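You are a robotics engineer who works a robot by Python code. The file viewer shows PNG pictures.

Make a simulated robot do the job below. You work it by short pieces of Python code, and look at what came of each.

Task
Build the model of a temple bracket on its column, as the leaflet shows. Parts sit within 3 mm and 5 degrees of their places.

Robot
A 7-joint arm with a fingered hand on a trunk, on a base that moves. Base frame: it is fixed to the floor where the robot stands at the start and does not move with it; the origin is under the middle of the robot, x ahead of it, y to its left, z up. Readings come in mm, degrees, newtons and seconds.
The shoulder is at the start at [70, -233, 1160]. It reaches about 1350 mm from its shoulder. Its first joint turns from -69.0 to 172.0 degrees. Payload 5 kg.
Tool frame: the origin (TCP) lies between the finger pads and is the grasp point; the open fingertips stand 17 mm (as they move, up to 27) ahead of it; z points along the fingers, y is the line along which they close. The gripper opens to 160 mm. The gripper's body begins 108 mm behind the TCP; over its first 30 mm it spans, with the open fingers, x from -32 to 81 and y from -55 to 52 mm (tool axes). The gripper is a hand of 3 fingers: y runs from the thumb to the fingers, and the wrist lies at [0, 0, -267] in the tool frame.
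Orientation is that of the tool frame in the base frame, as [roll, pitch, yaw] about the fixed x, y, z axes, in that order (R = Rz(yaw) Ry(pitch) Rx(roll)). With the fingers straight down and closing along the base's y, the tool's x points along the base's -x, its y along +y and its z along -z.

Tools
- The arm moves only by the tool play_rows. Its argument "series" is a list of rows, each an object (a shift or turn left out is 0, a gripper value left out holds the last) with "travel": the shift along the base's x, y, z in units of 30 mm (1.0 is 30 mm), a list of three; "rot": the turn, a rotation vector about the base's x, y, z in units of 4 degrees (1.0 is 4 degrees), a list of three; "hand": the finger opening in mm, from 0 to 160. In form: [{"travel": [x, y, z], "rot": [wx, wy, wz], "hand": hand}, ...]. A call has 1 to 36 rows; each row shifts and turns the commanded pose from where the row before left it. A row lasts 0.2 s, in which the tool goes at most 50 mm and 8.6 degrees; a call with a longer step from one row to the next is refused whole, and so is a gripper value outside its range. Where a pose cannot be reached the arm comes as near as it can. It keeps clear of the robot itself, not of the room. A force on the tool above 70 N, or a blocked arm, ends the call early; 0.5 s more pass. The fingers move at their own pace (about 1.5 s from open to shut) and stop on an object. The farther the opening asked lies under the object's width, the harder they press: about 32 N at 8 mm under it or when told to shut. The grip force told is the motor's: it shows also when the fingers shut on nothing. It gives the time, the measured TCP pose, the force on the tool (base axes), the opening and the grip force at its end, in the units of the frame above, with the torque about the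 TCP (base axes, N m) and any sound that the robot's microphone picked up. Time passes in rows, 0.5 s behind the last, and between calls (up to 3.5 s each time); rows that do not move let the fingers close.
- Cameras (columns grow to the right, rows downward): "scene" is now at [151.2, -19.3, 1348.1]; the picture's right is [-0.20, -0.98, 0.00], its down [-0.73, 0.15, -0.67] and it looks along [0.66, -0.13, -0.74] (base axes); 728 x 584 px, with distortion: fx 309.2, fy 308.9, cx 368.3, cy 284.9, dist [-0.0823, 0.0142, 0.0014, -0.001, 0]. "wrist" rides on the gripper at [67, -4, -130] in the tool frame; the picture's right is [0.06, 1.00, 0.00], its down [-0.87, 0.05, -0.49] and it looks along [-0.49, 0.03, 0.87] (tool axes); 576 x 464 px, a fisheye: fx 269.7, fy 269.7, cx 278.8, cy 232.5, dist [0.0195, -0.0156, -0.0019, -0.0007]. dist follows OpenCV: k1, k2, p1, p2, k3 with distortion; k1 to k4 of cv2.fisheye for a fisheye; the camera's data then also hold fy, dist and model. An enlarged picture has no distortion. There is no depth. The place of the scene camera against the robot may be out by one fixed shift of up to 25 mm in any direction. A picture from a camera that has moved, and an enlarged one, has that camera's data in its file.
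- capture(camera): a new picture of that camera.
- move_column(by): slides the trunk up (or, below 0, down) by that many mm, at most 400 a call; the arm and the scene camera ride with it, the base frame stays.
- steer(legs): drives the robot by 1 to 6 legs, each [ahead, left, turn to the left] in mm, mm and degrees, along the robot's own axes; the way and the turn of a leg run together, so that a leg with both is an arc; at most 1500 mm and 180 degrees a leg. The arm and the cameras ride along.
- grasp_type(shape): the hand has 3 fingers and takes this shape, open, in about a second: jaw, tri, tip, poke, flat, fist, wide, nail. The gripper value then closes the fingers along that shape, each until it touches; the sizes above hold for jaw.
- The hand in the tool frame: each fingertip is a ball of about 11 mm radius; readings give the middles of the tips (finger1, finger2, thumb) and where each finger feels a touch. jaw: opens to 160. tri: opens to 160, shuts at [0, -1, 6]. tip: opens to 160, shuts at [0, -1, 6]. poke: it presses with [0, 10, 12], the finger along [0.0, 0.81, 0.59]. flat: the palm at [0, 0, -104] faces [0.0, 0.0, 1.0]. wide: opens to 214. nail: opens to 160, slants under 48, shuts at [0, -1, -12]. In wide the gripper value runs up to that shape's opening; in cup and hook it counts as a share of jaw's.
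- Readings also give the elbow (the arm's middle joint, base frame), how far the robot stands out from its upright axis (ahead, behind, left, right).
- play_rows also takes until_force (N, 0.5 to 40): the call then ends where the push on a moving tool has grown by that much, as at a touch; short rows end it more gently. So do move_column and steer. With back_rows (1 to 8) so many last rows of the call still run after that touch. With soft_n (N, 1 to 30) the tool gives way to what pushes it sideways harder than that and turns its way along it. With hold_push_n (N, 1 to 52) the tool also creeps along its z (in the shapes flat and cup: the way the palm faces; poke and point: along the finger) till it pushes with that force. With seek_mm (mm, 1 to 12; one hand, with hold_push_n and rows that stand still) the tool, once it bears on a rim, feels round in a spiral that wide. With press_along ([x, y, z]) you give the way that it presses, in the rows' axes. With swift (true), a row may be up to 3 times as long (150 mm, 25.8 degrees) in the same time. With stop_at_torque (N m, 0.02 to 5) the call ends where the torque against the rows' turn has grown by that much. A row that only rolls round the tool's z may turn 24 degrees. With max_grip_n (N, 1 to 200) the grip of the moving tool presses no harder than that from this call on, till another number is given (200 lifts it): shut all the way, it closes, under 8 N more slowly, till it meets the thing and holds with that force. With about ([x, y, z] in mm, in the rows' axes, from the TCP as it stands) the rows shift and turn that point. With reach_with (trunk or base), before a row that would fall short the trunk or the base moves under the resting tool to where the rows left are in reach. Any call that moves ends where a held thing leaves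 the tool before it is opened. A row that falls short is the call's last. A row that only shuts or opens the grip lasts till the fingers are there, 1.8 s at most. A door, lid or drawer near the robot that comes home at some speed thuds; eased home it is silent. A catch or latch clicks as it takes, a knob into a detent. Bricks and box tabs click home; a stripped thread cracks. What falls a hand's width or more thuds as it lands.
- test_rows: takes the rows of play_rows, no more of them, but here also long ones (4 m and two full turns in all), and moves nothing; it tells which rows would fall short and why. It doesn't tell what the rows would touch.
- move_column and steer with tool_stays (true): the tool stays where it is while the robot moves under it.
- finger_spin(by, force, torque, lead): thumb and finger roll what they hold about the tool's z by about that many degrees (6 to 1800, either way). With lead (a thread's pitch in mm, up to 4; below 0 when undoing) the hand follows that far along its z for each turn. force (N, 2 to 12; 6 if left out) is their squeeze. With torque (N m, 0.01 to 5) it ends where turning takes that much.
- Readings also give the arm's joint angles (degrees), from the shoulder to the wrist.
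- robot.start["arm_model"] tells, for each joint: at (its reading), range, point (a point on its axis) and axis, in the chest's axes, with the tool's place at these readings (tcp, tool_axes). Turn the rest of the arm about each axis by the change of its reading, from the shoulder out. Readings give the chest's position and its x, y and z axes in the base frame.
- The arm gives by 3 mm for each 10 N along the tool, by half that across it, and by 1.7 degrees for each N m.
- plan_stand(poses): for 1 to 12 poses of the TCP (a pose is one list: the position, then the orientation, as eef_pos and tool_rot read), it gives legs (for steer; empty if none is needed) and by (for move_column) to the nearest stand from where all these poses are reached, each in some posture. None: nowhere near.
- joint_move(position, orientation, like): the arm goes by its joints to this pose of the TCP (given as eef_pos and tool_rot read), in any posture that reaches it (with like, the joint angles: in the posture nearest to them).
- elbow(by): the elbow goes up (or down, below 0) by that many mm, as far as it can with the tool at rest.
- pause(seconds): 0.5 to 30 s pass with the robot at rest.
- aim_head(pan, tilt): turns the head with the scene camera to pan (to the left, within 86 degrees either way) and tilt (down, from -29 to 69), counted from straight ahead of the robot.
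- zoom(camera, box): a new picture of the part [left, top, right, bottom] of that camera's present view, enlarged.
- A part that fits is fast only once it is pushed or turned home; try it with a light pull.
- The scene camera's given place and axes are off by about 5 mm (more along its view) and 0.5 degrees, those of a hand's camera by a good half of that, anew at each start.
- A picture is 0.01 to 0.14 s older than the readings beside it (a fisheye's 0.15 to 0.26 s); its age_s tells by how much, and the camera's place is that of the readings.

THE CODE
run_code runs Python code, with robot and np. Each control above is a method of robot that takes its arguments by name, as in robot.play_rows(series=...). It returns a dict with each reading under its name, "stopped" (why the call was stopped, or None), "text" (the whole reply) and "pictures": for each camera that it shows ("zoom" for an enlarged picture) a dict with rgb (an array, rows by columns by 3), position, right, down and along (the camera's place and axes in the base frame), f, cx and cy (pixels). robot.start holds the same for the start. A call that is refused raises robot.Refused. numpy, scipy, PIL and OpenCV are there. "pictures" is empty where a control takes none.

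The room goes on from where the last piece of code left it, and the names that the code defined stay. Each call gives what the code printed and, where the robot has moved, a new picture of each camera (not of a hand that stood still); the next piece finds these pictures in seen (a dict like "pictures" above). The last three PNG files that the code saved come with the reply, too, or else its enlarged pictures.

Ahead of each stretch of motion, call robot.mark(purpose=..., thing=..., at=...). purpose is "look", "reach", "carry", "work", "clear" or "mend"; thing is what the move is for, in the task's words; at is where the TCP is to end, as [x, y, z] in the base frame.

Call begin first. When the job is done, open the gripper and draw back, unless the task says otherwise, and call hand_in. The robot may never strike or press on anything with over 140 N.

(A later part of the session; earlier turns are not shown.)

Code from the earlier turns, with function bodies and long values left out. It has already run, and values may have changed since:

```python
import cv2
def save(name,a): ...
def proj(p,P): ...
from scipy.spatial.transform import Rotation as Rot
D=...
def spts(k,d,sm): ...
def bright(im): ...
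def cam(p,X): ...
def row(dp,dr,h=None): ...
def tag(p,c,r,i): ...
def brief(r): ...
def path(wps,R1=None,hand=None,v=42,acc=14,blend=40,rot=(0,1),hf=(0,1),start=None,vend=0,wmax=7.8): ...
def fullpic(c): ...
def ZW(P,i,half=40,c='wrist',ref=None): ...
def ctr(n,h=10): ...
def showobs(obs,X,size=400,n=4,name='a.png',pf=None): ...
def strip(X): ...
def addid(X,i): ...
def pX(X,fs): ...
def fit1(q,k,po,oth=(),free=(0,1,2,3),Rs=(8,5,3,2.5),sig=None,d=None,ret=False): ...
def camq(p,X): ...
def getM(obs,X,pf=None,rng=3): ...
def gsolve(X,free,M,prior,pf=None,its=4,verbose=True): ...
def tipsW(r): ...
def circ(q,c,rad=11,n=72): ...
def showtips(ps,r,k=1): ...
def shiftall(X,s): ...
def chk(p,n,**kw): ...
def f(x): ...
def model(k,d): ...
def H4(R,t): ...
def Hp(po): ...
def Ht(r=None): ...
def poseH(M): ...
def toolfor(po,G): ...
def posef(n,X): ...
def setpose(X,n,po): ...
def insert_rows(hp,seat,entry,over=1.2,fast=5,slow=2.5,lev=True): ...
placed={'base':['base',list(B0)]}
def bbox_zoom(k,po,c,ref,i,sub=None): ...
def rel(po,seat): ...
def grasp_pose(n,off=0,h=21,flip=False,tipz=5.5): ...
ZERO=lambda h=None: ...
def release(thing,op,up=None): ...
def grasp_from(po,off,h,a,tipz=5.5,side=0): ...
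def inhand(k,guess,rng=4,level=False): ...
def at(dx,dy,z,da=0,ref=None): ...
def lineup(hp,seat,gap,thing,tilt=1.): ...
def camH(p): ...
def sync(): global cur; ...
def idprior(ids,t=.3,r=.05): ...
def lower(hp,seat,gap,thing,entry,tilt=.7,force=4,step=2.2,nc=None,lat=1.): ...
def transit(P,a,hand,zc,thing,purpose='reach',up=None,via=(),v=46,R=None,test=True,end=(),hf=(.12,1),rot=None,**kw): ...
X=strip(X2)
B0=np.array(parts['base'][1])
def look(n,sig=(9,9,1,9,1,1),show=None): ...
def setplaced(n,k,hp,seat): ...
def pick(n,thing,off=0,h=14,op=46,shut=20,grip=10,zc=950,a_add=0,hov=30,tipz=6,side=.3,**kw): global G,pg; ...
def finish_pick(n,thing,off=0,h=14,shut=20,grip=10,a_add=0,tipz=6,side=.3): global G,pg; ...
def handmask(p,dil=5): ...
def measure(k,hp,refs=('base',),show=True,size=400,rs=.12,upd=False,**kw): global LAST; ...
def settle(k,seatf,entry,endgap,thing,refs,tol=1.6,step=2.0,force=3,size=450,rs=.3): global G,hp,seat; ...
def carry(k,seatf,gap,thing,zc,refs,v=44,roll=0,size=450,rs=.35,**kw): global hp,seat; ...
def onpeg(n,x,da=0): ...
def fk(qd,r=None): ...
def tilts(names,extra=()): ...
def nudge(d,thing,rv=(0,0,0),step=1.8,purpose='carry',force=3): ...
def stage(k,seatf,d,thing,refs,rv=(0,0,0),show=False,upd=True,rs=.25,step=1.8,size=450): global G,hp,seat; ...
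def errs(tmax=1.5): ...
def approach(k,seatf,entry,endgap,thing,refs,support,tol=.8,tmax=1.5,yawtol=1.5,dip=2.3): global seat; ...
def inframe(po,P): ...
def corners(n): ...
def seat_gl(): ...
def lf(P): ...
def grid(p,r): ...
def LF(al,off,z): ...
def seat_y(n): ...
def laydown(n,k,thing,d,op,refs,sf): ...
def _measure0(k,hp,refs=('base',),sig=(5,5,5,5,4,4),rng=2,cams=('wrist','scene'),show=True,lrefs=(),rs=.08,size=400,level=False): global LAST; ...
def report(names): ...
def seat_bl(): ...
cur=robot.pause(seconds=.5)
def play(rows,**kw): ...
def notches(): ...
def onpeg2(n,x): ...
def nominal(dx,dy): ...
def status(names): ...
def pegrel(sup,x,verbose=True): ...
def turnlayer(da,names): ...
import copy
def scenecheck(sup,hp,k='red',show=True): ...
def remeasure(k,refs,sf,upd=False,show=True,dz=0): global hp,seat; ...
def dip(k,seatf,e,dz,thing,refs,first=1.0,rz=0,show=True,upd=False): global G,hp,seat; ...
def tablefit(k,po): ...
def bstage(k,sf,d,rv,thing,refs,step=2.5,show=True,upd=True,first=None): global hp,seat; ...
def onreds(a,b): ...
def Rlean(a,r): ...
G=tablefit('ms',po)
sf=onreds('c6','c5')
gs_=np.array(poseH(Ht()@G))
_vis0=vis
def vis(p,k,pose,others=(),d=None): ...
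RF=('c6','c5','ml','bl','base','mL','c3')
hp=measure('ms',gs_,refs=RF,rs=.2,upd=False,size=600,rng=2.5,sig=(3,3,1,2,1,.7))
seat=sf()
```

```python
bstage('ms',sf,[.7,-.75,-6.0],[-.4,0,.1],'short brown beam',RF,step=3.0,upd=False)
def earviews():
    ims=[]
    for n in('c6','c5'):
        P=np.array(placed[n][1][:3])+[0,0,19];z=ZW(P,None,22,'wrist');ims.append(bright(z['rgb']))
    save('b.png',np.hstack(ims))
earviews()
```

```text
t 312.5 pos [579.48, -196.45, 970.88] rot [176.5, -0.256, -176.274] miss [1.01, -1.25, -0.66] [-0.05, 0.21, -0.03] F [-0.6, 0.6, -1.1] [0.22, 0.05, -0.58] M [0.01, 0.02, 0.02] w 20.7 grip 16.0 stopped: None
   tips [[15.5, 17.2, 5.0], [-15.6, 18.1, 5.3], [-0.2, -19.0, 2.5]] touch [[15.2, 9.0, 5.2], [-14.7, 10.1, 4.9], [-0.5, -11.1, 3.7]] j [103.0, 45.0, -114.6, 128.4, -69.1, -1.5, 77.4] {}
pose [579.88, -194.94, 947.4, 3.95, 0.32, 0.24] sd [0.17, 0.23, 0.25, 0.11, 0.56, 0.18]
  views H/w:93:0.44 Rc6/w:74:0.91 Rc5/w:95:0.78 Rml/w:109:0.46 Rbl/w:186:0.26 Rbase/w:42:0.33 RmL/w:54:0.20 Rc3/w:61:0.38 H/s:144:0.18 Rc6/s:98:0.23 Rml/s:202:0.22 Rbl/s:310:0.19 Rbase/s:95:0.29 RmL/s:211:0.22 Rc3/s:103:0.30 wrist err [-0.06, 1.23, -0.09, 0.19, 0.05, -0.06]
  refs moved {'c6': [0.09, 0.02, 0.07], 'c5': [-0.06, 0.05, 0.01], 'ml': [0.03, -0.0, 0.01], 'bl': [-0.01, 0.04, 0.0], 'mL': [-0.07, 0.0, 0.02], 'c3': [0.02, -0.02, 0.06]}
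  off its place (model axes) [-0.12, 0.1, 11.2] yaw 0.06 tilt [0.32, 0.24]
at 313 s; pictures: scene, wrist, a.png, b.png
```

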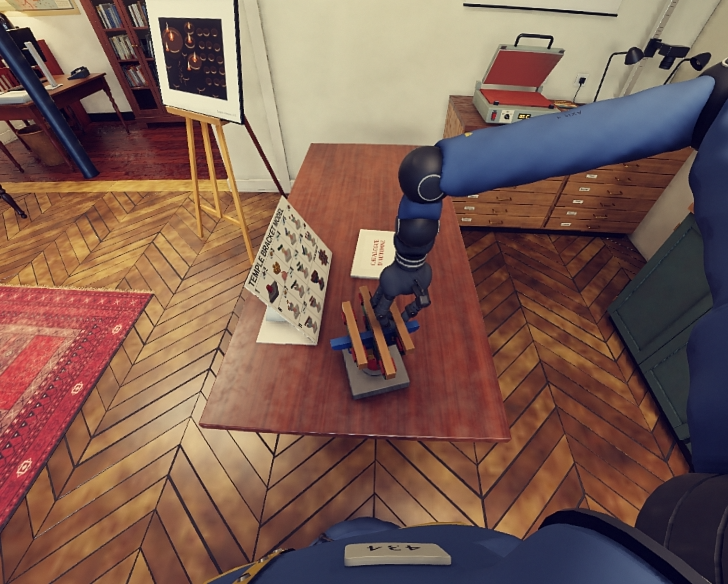

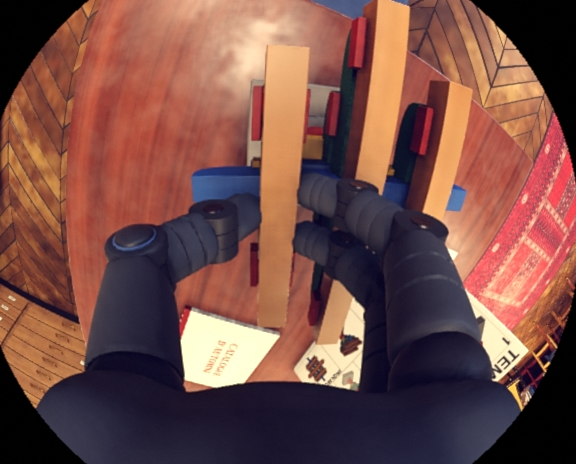

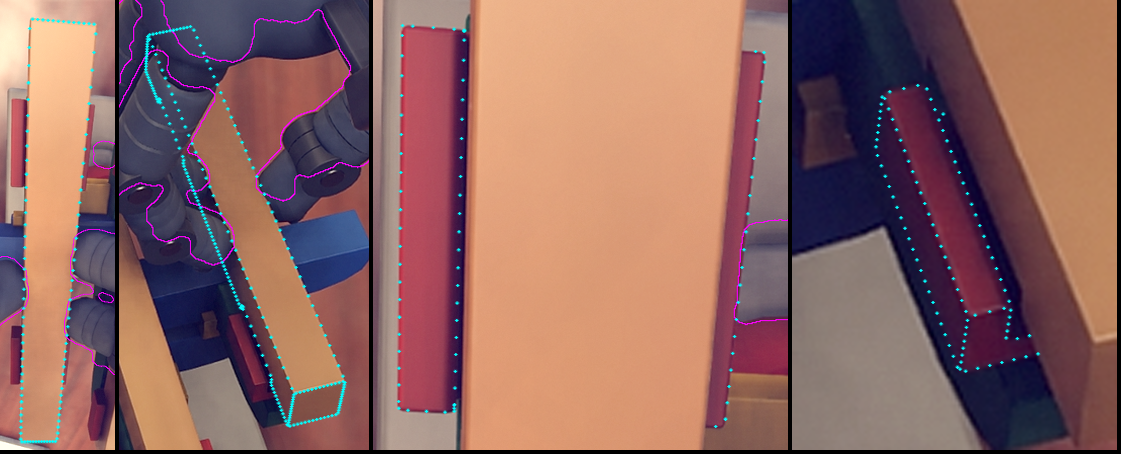

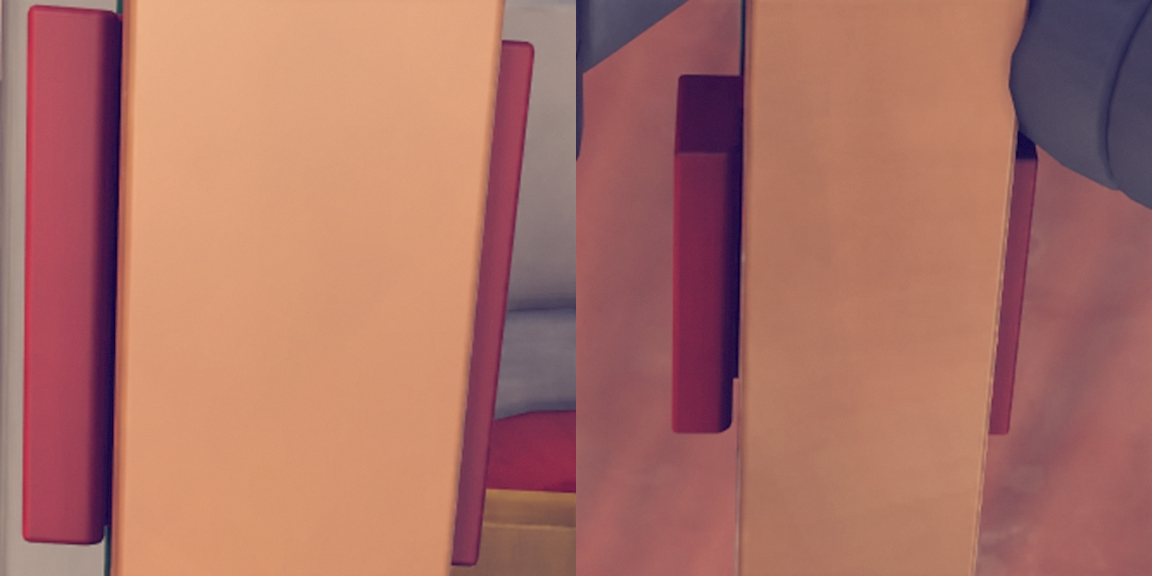

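```python
bstage('ms',sf,[-.1,-.05,-6.2],[0,0,0],'short brown beam',RF,step=1.6,first=1,upd=False)
tilts(['c6','bl','ml'],[('ms',hp)]);earviews()
z=ZW(np.array(cur['eef_pos']),None,50,'scene');save('c.png',bright(z['rgb']))
```

```text
t 313.9 pos [577.87, -194.24, 964.75] rot [176.536, -0.274, -176.376] miss [-1.51, 2.26, 0.07] [-0.04, 0.02, -0.1] F [-0.6, 0.4, -0.3] [0.18, -0.13, -0.21] M [0.02, -0.03, -0.01] w 20.7 grip 16.0 stopped: None
   tips [[15.5, 17.2, 5.0], [-15.6, 18.1, 5.3], [-0.2, -19.0, 2.5]] touch [[15.1, 8.9, 4.9], [-14.9, 9.9, 5.3], [0.5, -10.9, 4.0]] j [102.4, 44.8, -114.7, 128.3, -68.9, -2.1, 77.3] {}
pose [579.63, -194.54, 941.1, 3.96, 0.09, 0.14] sd [0.16, 0.24, 0.25, 0.1, 0.58, 0.18]
  views H/w:93:0.32 Rc6/w:97:0.51 Rc5/w:97:0.75 Rml/w:113:0.42 Rbl/w:169:0.38 Rbase/w:41:0.82 RmL/w:54:0.29 Rc3/w:57:0.43 H/s:137:0.18 Rc6/s:111:0.36 Rc5/s:22:1.23 Rml/s:200:0.18 Rbl/s:312:0.20 Rbase/s:95:0.30 RmL/s:211:0.22 Rc3/s:103:0.19 wrist err [1.12, -0.42, -0.55, 0.14, -0.04, -0.02]
  refs moved {'c6': [-0.04, 0.19, 0.17], 'c5': [0.0, 0.38, -0.11], 'ml': [0.01, -0.04, -0.0], 'bl': [-0.01, -0.04, -0.02], 'mL': [-0.08, -0.03, -0.0], 'c3': [-0.03, -0.02, 0.04]}
  off its place (model axes) [-0.34, 0.51, 4.9] yaw 0.07 tilt [0.09, 0.14]
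   c6 [0.05, 0.2, -0.05, -0.15, -1.2, 0.14] 42 98
   bl [0.21, 0.17, 0.22, -0.19, -0.62, 0.34] 303 310
   ml [0.11, 0.22, 0.18, 0.02, 0.15, -0.11] 192 199
at 314 s; pictures: scene, wrist, a.png, b.png, c.png
```

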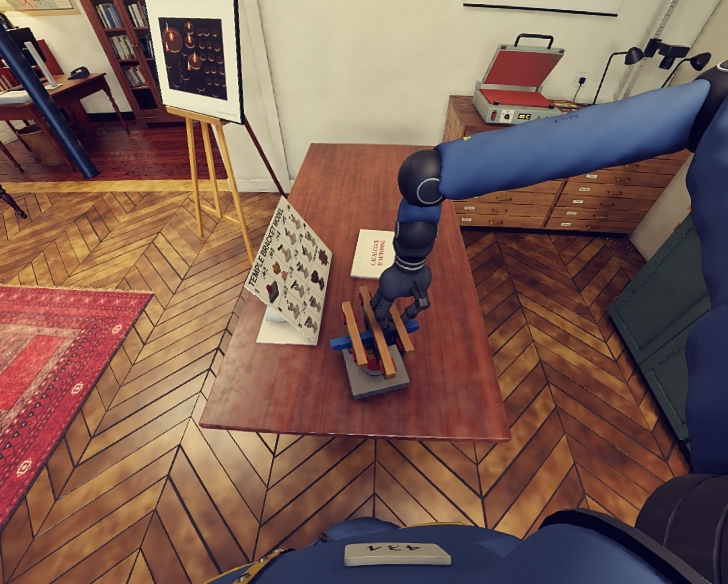

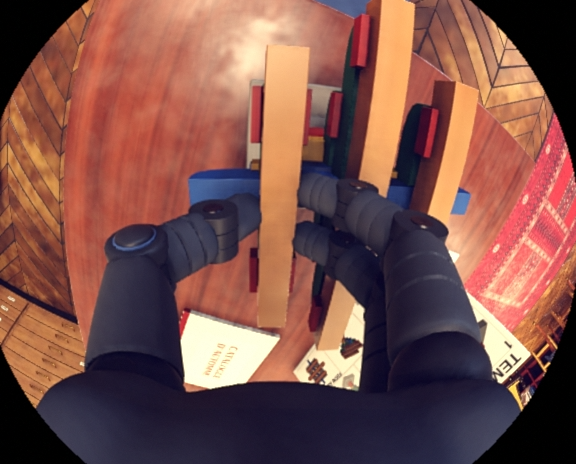

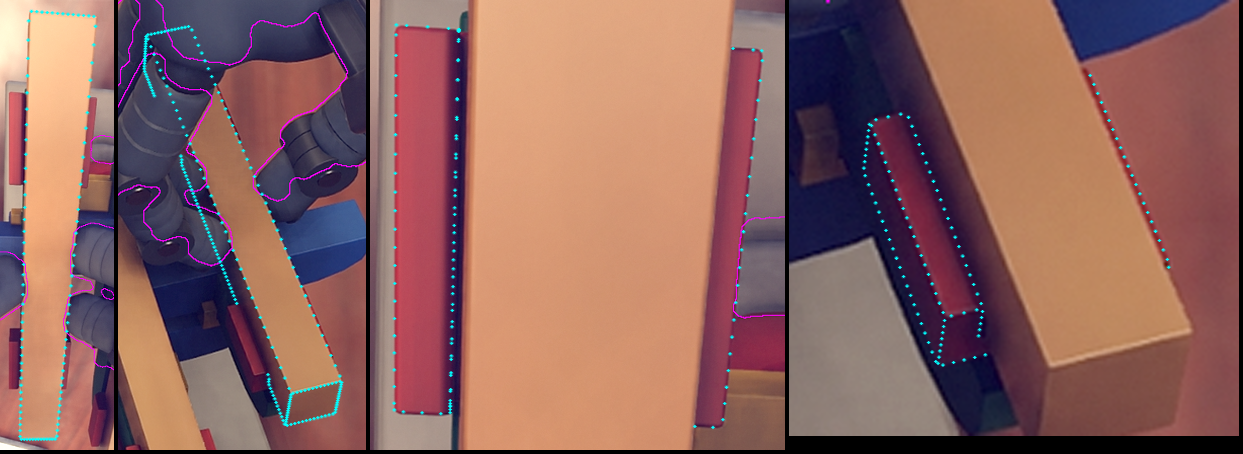

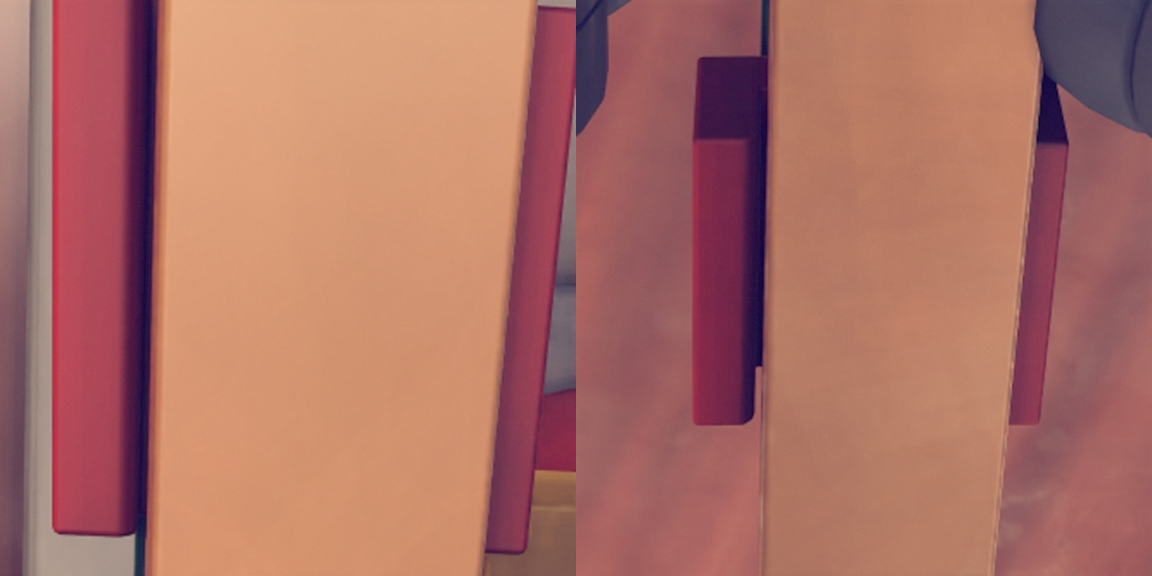

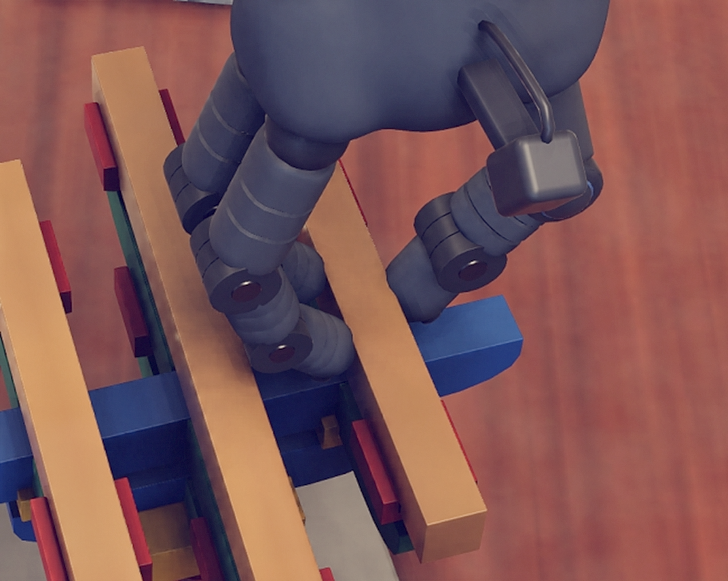

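```python
bstage('ms',sf,[0,-.6,-5.1],[0,0,-.1],'short brown beam',RF,step=1.7,first=2,upd=True)
tilts(['c6','bl','ml'],[('ms',hp)]);earviews();status(['c5','c6','ml','mL','bl']);print(inframe(B0,hp[:3]))
```

```text
t 315.4 pos [580.09, -194.82, 959.49] rot [176.459, -0.167, -176.347] miss [2.22, 0.02, -0.16] [0.08, -0.1, 0.13] F [-0.3, 0.2, 0.6] [-0.46, 0.03, -0.9] M [0.03, 0.01, -0.01] w 20.7 grip 16.0 stopped: None
   tips [[15.5, 17.2, 5.0], [-15.6, 18.1, 5.3], [-0.2, -19.0, 2.5]] touch [[14.8, 9.2, 4.5], [-15.1, 10.1, 5.1], [0.1, -11.1, 4.7]] j [103.1, 44.7, -115.7, 128.2, -68.2, -2.0, 77.1] {}
pose [579.89, -195.26, 936.16, 3.98, 0.16, 0.18] sd [0.17, 0.25, 0.25, 0.1, 0.59, 0.18]
  views H/w:92:0.32 Rc6/w:76:1.04 Rc5/w:101:0.74 Rml/w:133:0.22 Rbl/w:151:0.31 Rbase/w:41:0.33 RmL/w:53:0.36 Rc3/w:65:0.43 H/s:134:0.15 Rc6/s:117:0.59 Rc5/s:25:0.83 Rml/s:200:0.26 Rbl/s:309:0.16 Rbase/s:101:0.37 RmL/s:209:0.23 Rc3/s:104:0.27 wrist err [-0.47, -0.5, -0.1, 0.07, 0.12, 0.03]
  refs moved {'c6': [0.19, -0.3, 0.26], 'c5': [-0.1, -0.2, 0.14], 'ml': [-0.01, 0.02, -0.01], 'bl': [0.03, 0.07, -0.01], 'mL': [-0.01, 0.1, -0.0], 'c3': [0.05, 0.1, 0.05]}
  off its place (model axes) [-0.16, 0.03, -0.04] yaw 0.03 tilt [0.16, 0.18]
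   c6 [0.11, -0.26, 0.24, -0.11, -0.48, 0.56] 90 119
   bl [0.21, 0.09, 0.2, -0.14, -0.37, 0.21] 290 311
   ml [0.09, 0.13, 0.19, 0.03, 0.21, -0.17] 191 200
   c5 in base frame [ 56.31 -53.13] yaw 1.15;   c6 in base frame [-52.11 -55.36] yaw 0.92;   ml in base frame [0.55 0.2 ] yaw -0.05;   mL in base frame [-1.18 54.3 ] yaw 0.72;   bl in base frame [0.04 0.19] yaw 1.43;
[  1.94 -54.21 195.7 ]
at 315 s; pictures: scene, wrist, a.png, b.png
```

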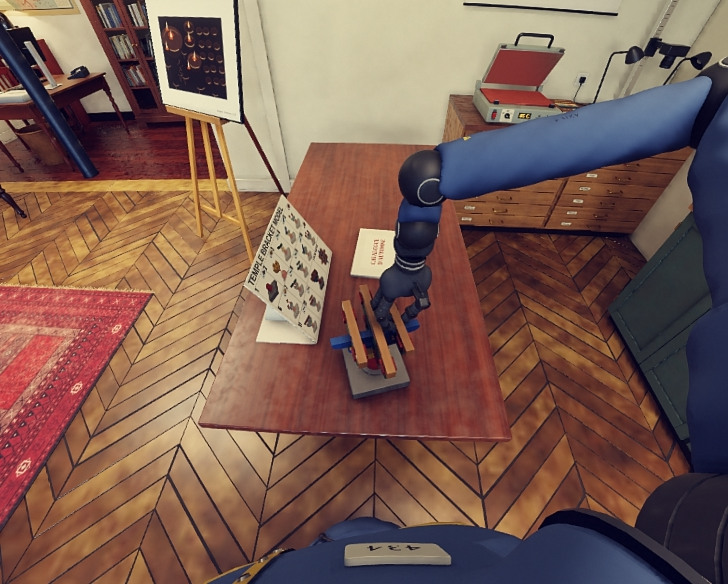

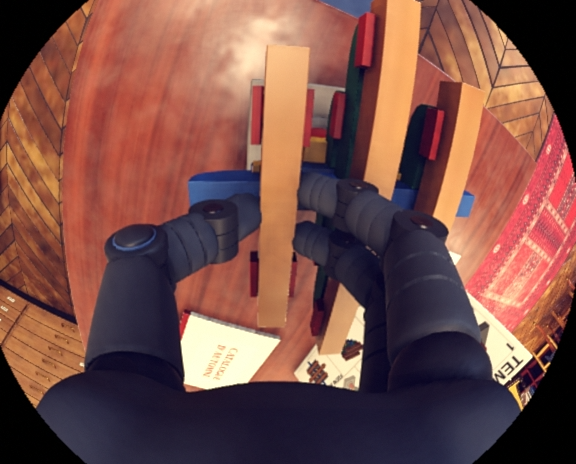

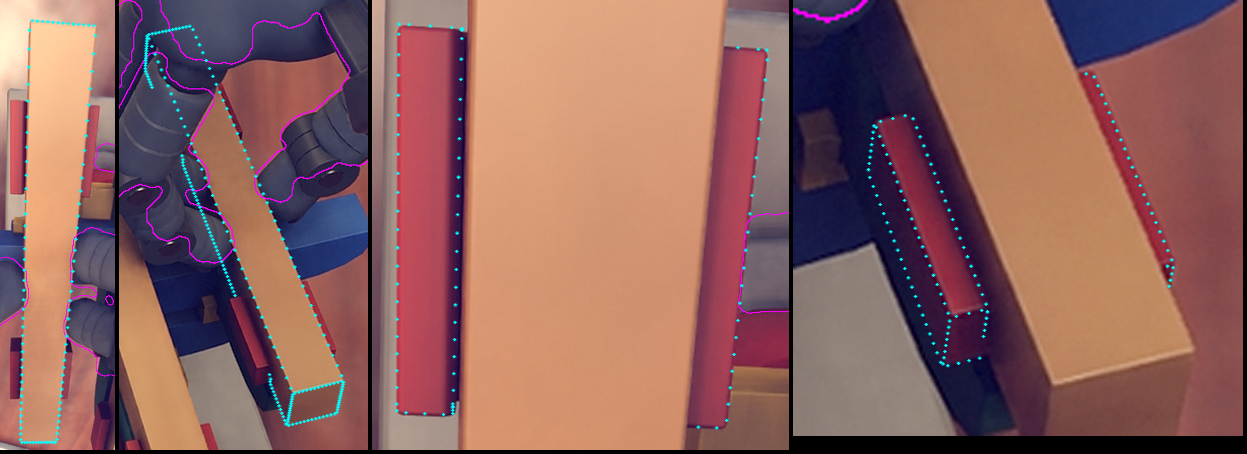

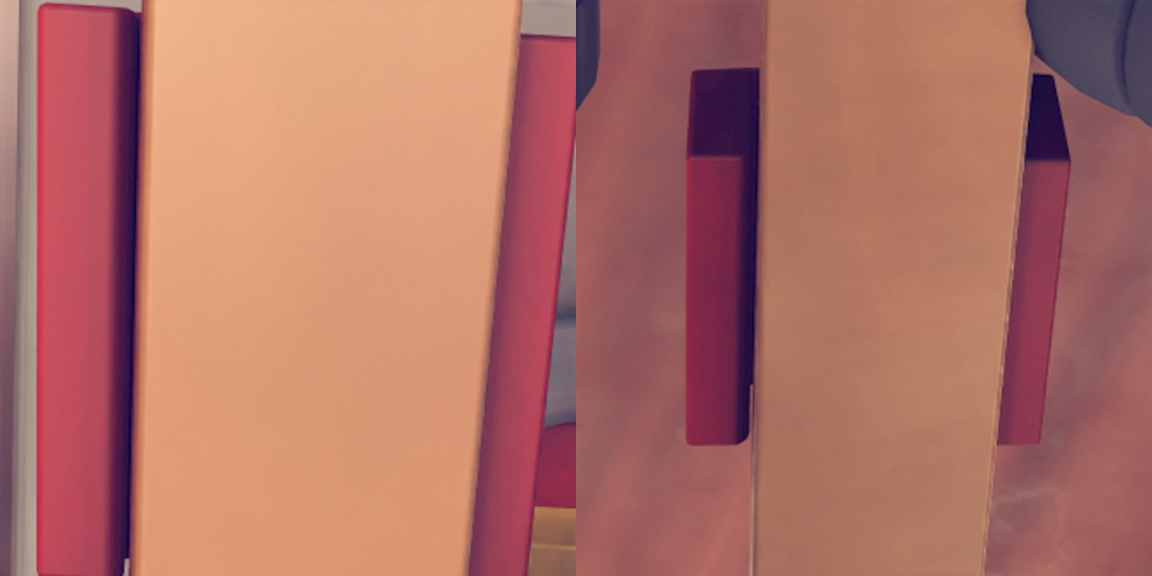

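```python
d=Rot.from_euler('z',B0[3],degrees=True).apply([-2.5,.1,-.2]);robot.mark(purpose='mend',thing='short brown beam',at=(np.array(cur['eef_pos'])+d).tolist())
play([row(d/5,np.radians([0,0,-1.2])/5)]*5,until_force=3.5)
bak=copy.deepcopy(placed)
for n,dy in(('c5',-.4),('c6',.4)): placed[n][1][0]-=1.0;placed[n][1][1]+=dy
hp=hp+np.r_[d,-1.2,0,0]
for i in range(2): hp=measure('ms',hp,refs=RF,rs=.6,upd=True,size=450,rng=2.5,sig=(3,3,.5,3,1,.5))
seat=sf();rel(hp,seat);status(['c5','c6','ml','mL','bl']);print(inframe(B0,hp[:3]),hp[3]-B0[3])
z=ZW(np.array(cur['eef_pos']),None,60,'scene');save('c.png',bright(z['rgb']))
```

```text
t 317.2 pos [576.85, -195.27, 960.11] rot [176.537, 0.128, -177.412] miss [-0.74, -0.43, 0.82] [-0.06, -0.3, 0.14] F [-0.7, -0.5, 0.1] [-0.07, 0.18, -0.31] M [0.03, 0.0, 0.03] w 20.6 grip 16.3 stopped: None
   tips [[15.5, 17.2, 5.0], [-15.6, 18.1, 5.3], [-0.2, -19.0, 2.5]] touch [[15.7, 9.6, 5.4], [-13.8, 10.4, 5.0], [-0.4, -11.6, 3.4]] j [103.0, 44.9, -115.6, 128.8, -68.2, -2.7, 78.5] {}
pose [577.66, -195.3, 936.09, 2.97, 0.12, -0.31] sd [0.2, 0.26, 0.25, 0.1, 0.59, 0.19]
  views H/w:92:0.34 Rc6/w:72:0.96 Rc5/w:118:0.96 Rml/w:128:0.28 Rbl/w:142:0.33 Rbase/w:43:0.28 RmL/w:53:0.16 Rc3/w:59:0.41 H/s:135:0.17 Rc6/s:114:0.23 Rc5/s:25:0.89 Rml/s:200:0.23 Rbl/s:310:0.28 Rbase/s:98:0.35 RmL/s:224:0.28 Rc3/s:105:0.25 wrist err [0.19, -0.39, -0.79, 0.19, 0.03, 0.09]
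  refs moved {'c6': [-0.78, 0.63, -0.51], 'c5': [-0.7, -0.66, -0.53], 'ml': [-0.02, -0.02, -0.04], 'bl': [-0.13, -0.13, -0.75], 'mL': [0.44, -0.07, -0.67], 'c3': [-0.04, 0.03, 0.11]}
pose [577.59, -195.31, 936.13, 2.95, 0.09, -0.34] sd [0.2, 0.26, 0.25, 0.1, 0.59, 0.19]
  views H/w:93:0.31 Rc6/w:75:0.92 Rc5/w:132:1.25 Rml/w:110:0.27 Rbl/w:143:0.31 Rbase/w:43:0.29 RmL/w:53:0.23 Rc3/w:61:0.41 H/s:136:0.13 Rc6/s:118:0.18 Rc5/s:24:0.86 Rml/s:201:0.21 Rbl/s:308:0.25 Rbase/s:100:0.33 RmL/s:224:0.25 Rc3/s:105:0.27 wrist err [0.08, -0.39, -0.8, 0.19, 0.02, 0.05]
  refs moved {'c6': [-0.22, -0.01, -0.22], 'c5': [0.02, -0.04, -0.34], 'ml': [-0.07, -0.01, -0.0], 'bl': [-0.04, -0.01, -0.02], 'mL': [-0.01, -0.02, -0.0], 'c3': [-0.08, 0.02, -0.05]}
  off its place (model axes) [-0.62, 0.03, -0.07] yaw 0.13 tilt [0.09, -0.34]
   c5 in base frame [ 54.58 -54.14] yaw 0.28;   c6 in base frame [-54.06 -54.24] yaw 0.19;   ml in base frame [0.46 0.17] yaw -0.10;   mL in base frame [-0.75 54.19] yaw 0.05;   bl in base frame [-0.14  0.06] yaw 0.66;
[ -0.36 -54.16 195.66] 0.18048095647474005
at 317 s; pictures: scene, wrist, a.png, c.png
```

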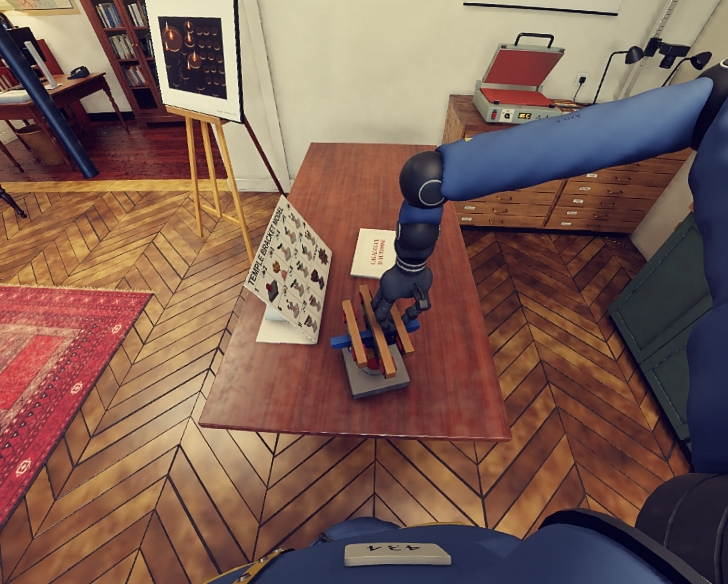

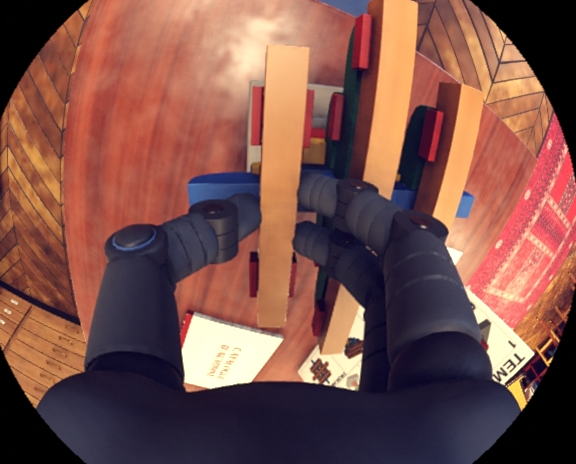

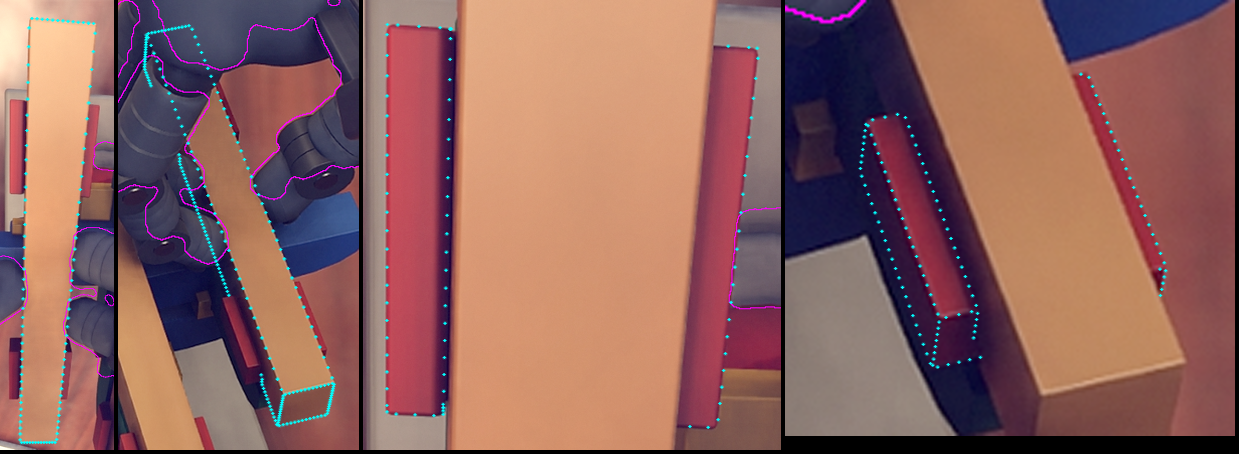

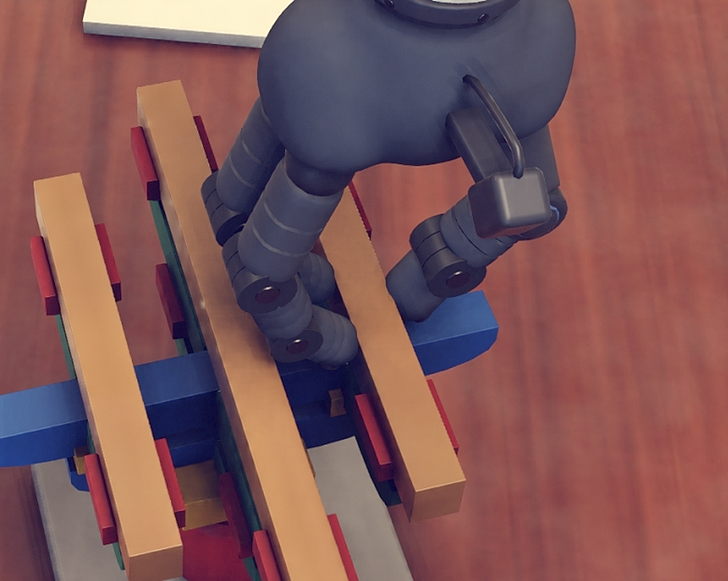

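```python
robot.mark(purpose='clear',thing='short brown beam',at=list(cur['eef_pos']))
play([ZERO(25)])
g=measure('ms',hp,refs=RF,rs=.25,upd=True,size=450,rng=2.5,sig=(3,3,1,3,.5,.3));rel(g,sf());placed['mR']=['ms',list(g[:4])]
status(['mR','mL','ml','c5','c6','bl'])
z=ZW(np.array(cur['eef_pos']),None,50,'scene');save('c.png',bright(z['rgb']))
```

```text
t 318.0 pos [577.04, -195.29, 960.11] rot [176.541, 0.127, -177.421] miss [0.19, -0.02, 0.0] [-0.0, 0.0, -0.01] F [0.2, 0.3, 0.8] [0.0, -0.3, 0.37] M [0.02, -0.06, -0.01] w 23.7 grip 0.1 stopped: None
   tips [[15.5, 19.0, 6.2], [-14.9, 20.5, 6.0], [0.0, -21.6, 4.2]] touch None j [103.0, 44.9, -115.6, 128.8, -68.2, -2.7, 78.5] {}
pose [577.74, -195.45, 936.05, 2.97, 0.09, -0.22] sd [0.17, 0.2, 0.27, 0.1, 0.41, 0.17]
  views H/w:97:0.34 Rc6/w:74:0.84 Rc5/w:125:1.10 Rml/w:112:0.30 Rbl/w:142:0.29 Rbase/w:42:0.36 RmL/w:53:0.34 Rc3/w:58:0.33 H/s:143:0.15 Rc6/s:115:0.65 Rc5/s:26:0.53 Rml/s:196:0.17 Rbl/s:304:0.23 Rbase/s:98:0.33 RmL/s:223:0.25 Rc3/s:96:0.22 wrist err [0.11, -0.4, -0.38, 0.19, 0.03, 0.06]
  refs moved {'c6': [0.2, 0.09, -0.14], 'c5': [0.05, -0.1, 0.05], 'ml': [-0.06, -0.0, -0.0], 'bl': [0.01, 0.03, -0.0], 'mL': [-0.03, 0.01, -0.01], 'c3': [-0.07, -0.07, -0.03]}
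  off its place (model axes) [-0.6, -0.1, -0.15] yaw 0.24 tilt [0.09, -0.22]
   mR in base frame [ -0.21 -54.3 ] yaw 0.20;   mL in base frame [-0.78 54.2 ] yaw 0.04;   ml in base frame [0.4  0.16] yaw -0.10;   c5 in base frame [ 54.62 -54.24] yaw 0.33;   c6 in base frame [-53.86 -54.16] yaw 0.05;   bl in base frame [-0.13  0.08] yaw 0.65;
at 318 s; pictures: scene, wrist, a.png, c.png
```

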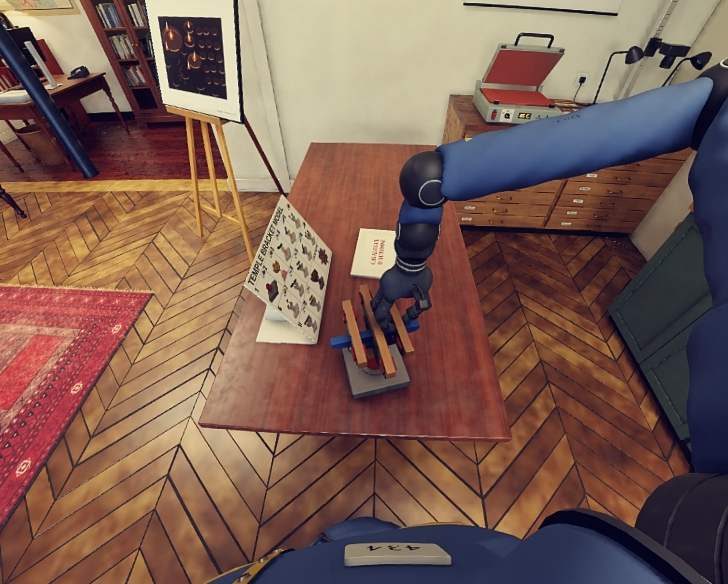

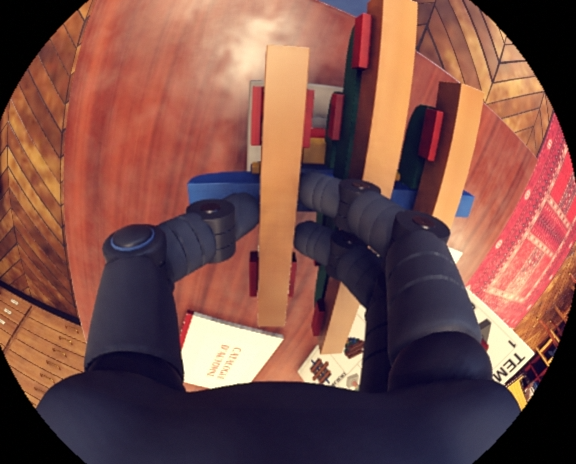

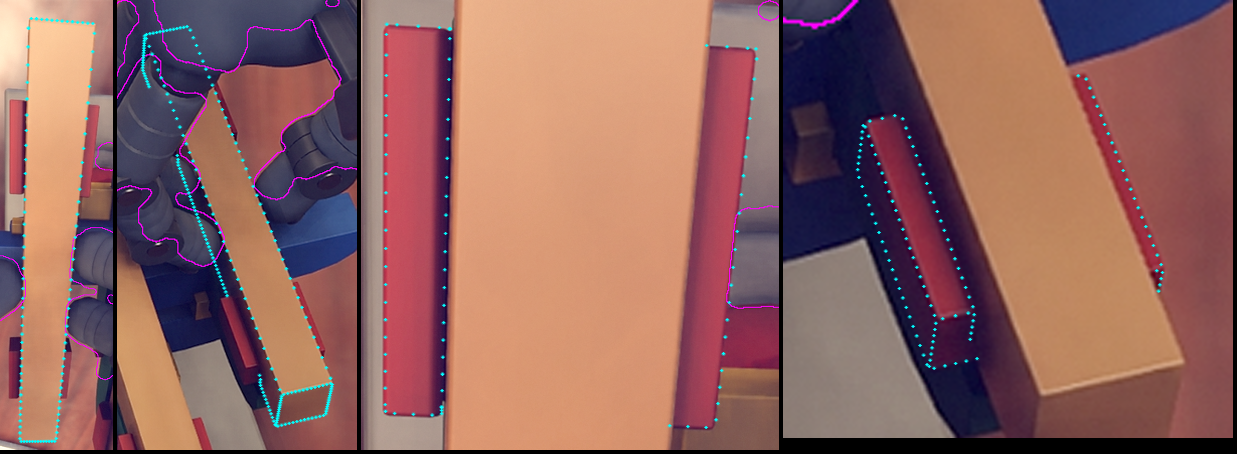

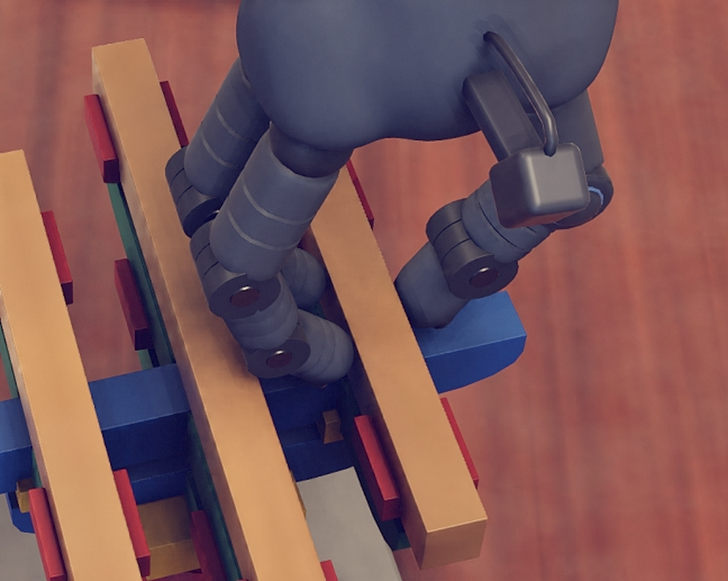

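```python
P=np.array([585,-360,1060.])
rows=path([np.r_[cur['eef_pos'][:2],1045],P],None,hand=90,hf=(.27,1),v=40,acc=9,blend=55)
print(robot.test_rows(series=rows)['text'].split('\n')[0]);print([np.round(np.array(r['travel'])*30,1).tolist() for r in rows])
robot.mark(purpose='clear',thing='temple bracket model',at=P.tolist())
play(rows+[ZERO(90),ZERO(90)])
z=ZW([575,-141,880],None,135,'scene');save('a.png',bright(z['rgb']))
z=ZW([575,-141,880],None,130,'wrist');save('b.png',bright(z['rgb']))
```

```text
every row is in reach
[[0.0, 0.0, 6.1], [0.0, 0.0, 14.9], [0.1, -1.1, 23.6], [0.7, -13.6, 28.8], [1.7, -34.7, 15.8], [1.9, -38.7, 3.7], [1.6, -32.2, 2.9], [1.1, -23.5, 2.1], [0.7, -14.8, 1.3], [0.3, -6.1, 0.6]]
t 320.5 pos [585.17, -359.73, 1059.02] rot [176.466, 0.033, -177.593] miss [0.17, 0.27, -0.98] [0.07, 0.1, -0.17] F [0.1, 0.0, 0.2] [-0.04, -0.03, -0.49] M [0.02, -0.01, 0.01] w 89.3 grip 0.0 stopped: None
   tips [[15.2, 55.0, 6.0], [-14.6, 55.6, 5.9], [-0.3, -57.0, 5.1]] touch None j [118.2, 62.2, -120.3, 127.6, -75.4, 8.5, 60.6] {}
at 321 s; pictures: scene, wrist, a.png, b.png
```

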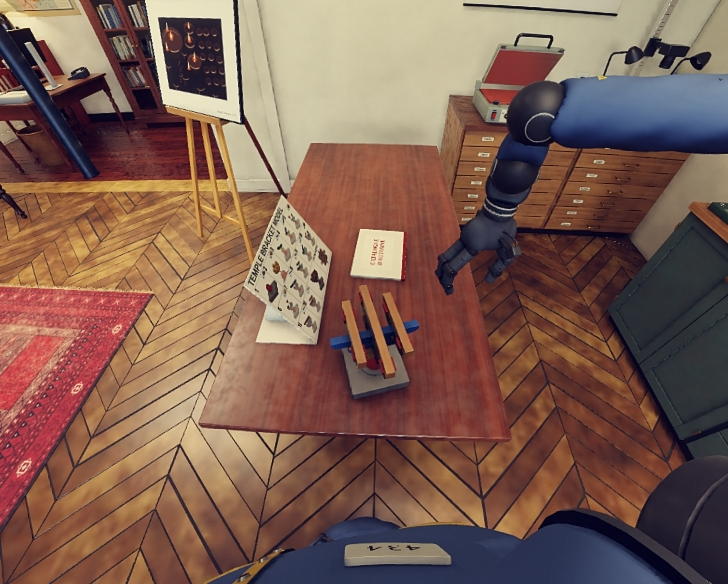

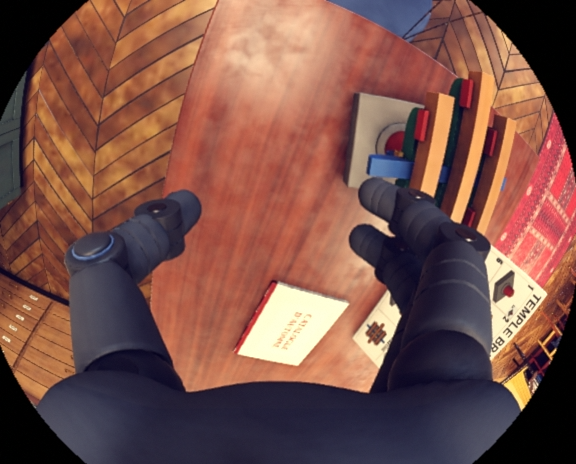

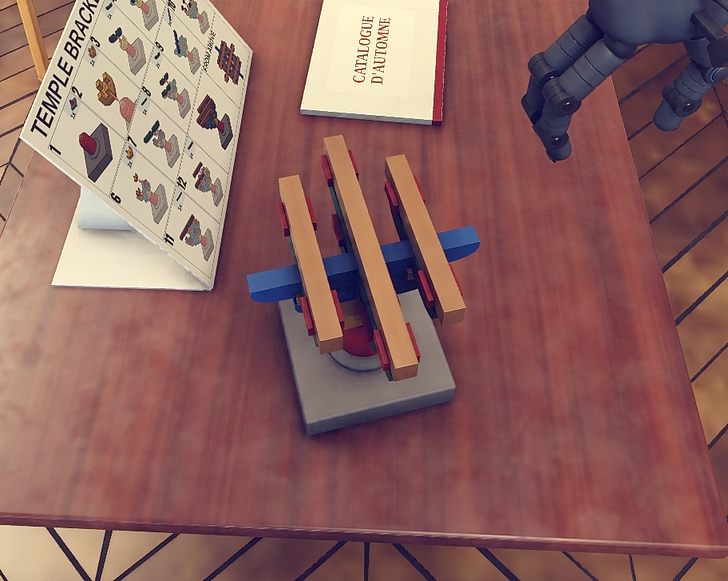

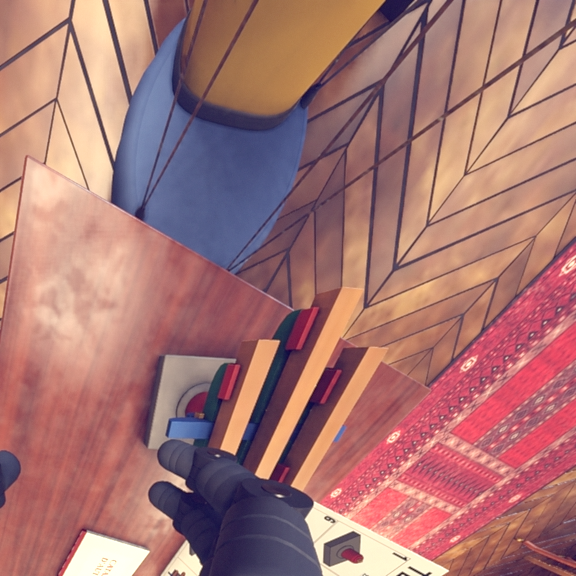

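```python
nomi={'big':(0,0),'g0':(0,0),'b0':(0,0),'ra':(54,0),'rb':(-54,0),'ya':(0,-54),'yb':(0,54),'gl':(0,0),'gL':(0,54),'gR':(0,-54),'bl':(0,0),
'c1':(54,54),'c2':(-54,54),'c3':(-102,0),'c4':(102,0),'c5':(54,-54),'c6':(-54,-54),'ml':(0,0),'mL':(0,54),'mR':(0,-54),'base':(0,0)}
ideal={}
for n,(k,po) in placed.items():
    a=B0[3]+round((po[3]-B0[3])/90)*90;xy=nominal(*nomi[n]);ideal[n]=(k,[xy[0],xy[1],po[2],a])
fs=fullpic('scene')
for n,(k,po) in ideal.items():
    try:
        q=camq(bbox_zoom(k,po,'scene',fs,None),X)
        p_,I=fit1(q,k,list(po),oth=[v for m,v in ideal.items() if m!=n],free=(0,1,3),Rs=(8,5,3),sig=[1.5,1.5,1,1.5,1,1],ret=True)
        print('%5s'%n,'off',np.round(inframe(B0,p_[:3])[:2]-nomi[n],2),'yaw %.2f'%(p_[3]-po[3]),'n',I['n'],'med %.2f'%I['med'],'sd',np.round(I['sd'],2))
    except Exception as e: print(n,'hidden')
tilts(['ml','mL','mR','bl'])
z=ZW([575,-141,900],None,85,'scene');q=cam(z,X);save('a.png',bright(z['rgb']))
im=bright(z['rgb']).copy()
for n,(k,po) in ideal.items():
    sm,W,e=_vis0(q,k,po,[v for m,v in ideal.items() if m!=n])
    if len(W):
        for u in proj(q,W): cv2.circle(im,(int(round(u[0]*4)),int(round(u[1]*4))),2,(0,255,255),-1,cv2.LINE_AA,2)
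save('b.png',im)
z=ZW([545,-170,890],None,85,'wrist');save('c.png',bright(z['rgb']))
```

```text
base off [0.39 0.16] yaw 0.02 n 101 med 0.27 sd [1.27 0.15 0.19]
  big off [-0.   0.3] yaw 0.08 n 51 med 0.77 sd [0.46 0.64 1.18]
   g0 off [ 0.25 -0.02] yaw 0.71 n 53 med 0.18 sd [0.51 0.24 0.28]
   b0 off [0.42 0.3 ] yaw 0.64 n 66 med 0.50 sd [0.28 0.3  0.34]
   ra off [0.66 0.25] yaw -0.14 n 99 med 0.36 sd [0.39 0.16 0.74]
   rb off [ 0.48 -0.25] yaw 0.32 n 84 med 0.30 sd [0.5  0.19 0.79]
   ya off [ 0.3  -0.13] yaw -0.07 n 39 med 0.27 sd [0.53 0.46 1.38]
   yb off [-0.64  0.02] yaw -0.04 n 33 med 0.51 sd [0.64 0.41 1.38]
   gl off [-0.33 -0.74] yaw 0.49 n 130 med 0.69 sd [0.55 0.15 0.11]
   gL off [-1.27 -0.44] yaw 0.27 n 89 med 0.63 sd [0.53 0.15 0.19]
   gR off [-0.07 -0.19] yaw 0.24 n 104 med 0.14 sd [0.39 0.15 0.18]
   bl off [-0.05  0.15] yaw 0.65 n 334 med 0.16 sd [0.09 0.16 0.07]
   c1 off [-0.51  0.1 ] yaw 0.37 n 133 med 0.28 sd [0.28 0.13 0.55]
   c2 off [-0.68 -0.27] yaw 0.06 n 117 med 0.31 sd [0.28 0.12 0.52]
   c3 off [0.36 0.04] yaw 0.15 n 102 med 0.25 sd [0.3  0.13 0.58]
   c4 off [ 0.92 -0.36] yaw 0.13 n 133 med 0.22 sd [0.34 0.14 0.6 ]
   c5 off [ 0.37 -0.2 ] yaw -0.61 n 123 med 0.66 sd [0.42 0.16 0.78]
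   c6 off [ 0.17 -0.28] yaw -0.36 n 117 med 0.45 sd [0.36 0.15 0.7 ]
   ml off [0.57 0.15] yaw -0.10 n 212 med 0.16 sd [0.21 0.1  0.07]
   mL off [-0.54  0.25] yaw 0.08 n 211 med 0.19 sd [0.23 0.09 0.08]
   mR off [-0.39 -0.29] yaw 0.18 n 222 med 0.14 sd [0.2  0.09 0.09]
   ml [0.11, 0.1, 0.2, 0.01, 0.28, -0.07] 206 212
   mL [0.08, 0.09, 0.21, 0.01, 0.15, -0.0] 206 224
   mR [-0.04, 0.05, -0.02, -0.0, 0.13, -0.04] 217 223
   bl [0.18, 0.06, 0.19, -0.12, -0.55, 0.19] 328 332
at 321 s; pictures: a.png, b.png, c.png
```

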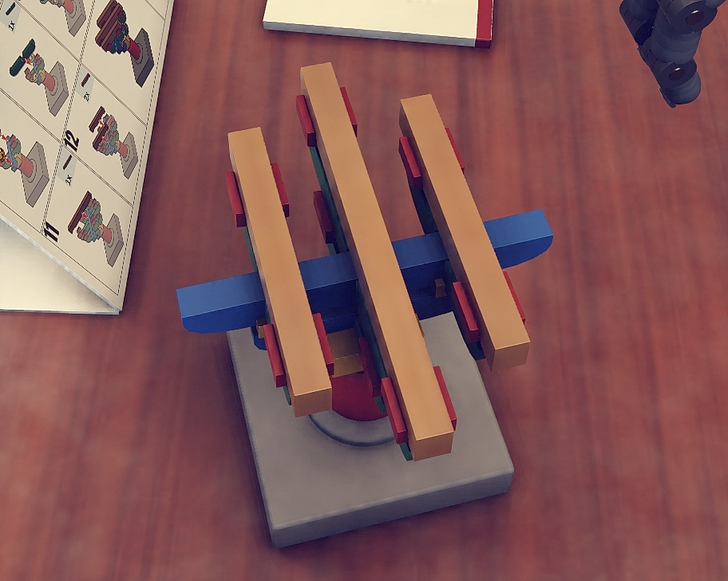

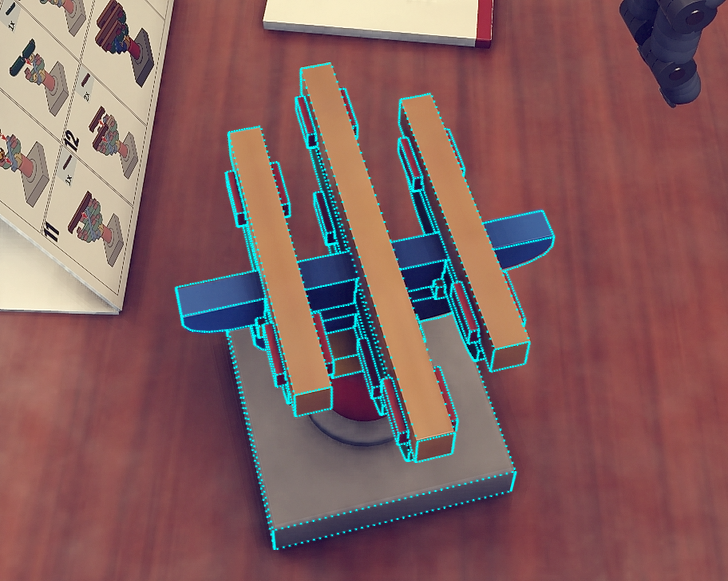

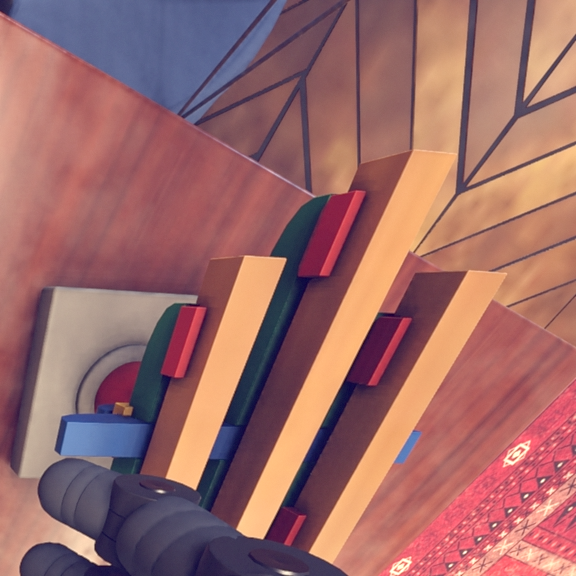

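Request:
hand_in()

```text
Handed in.
```

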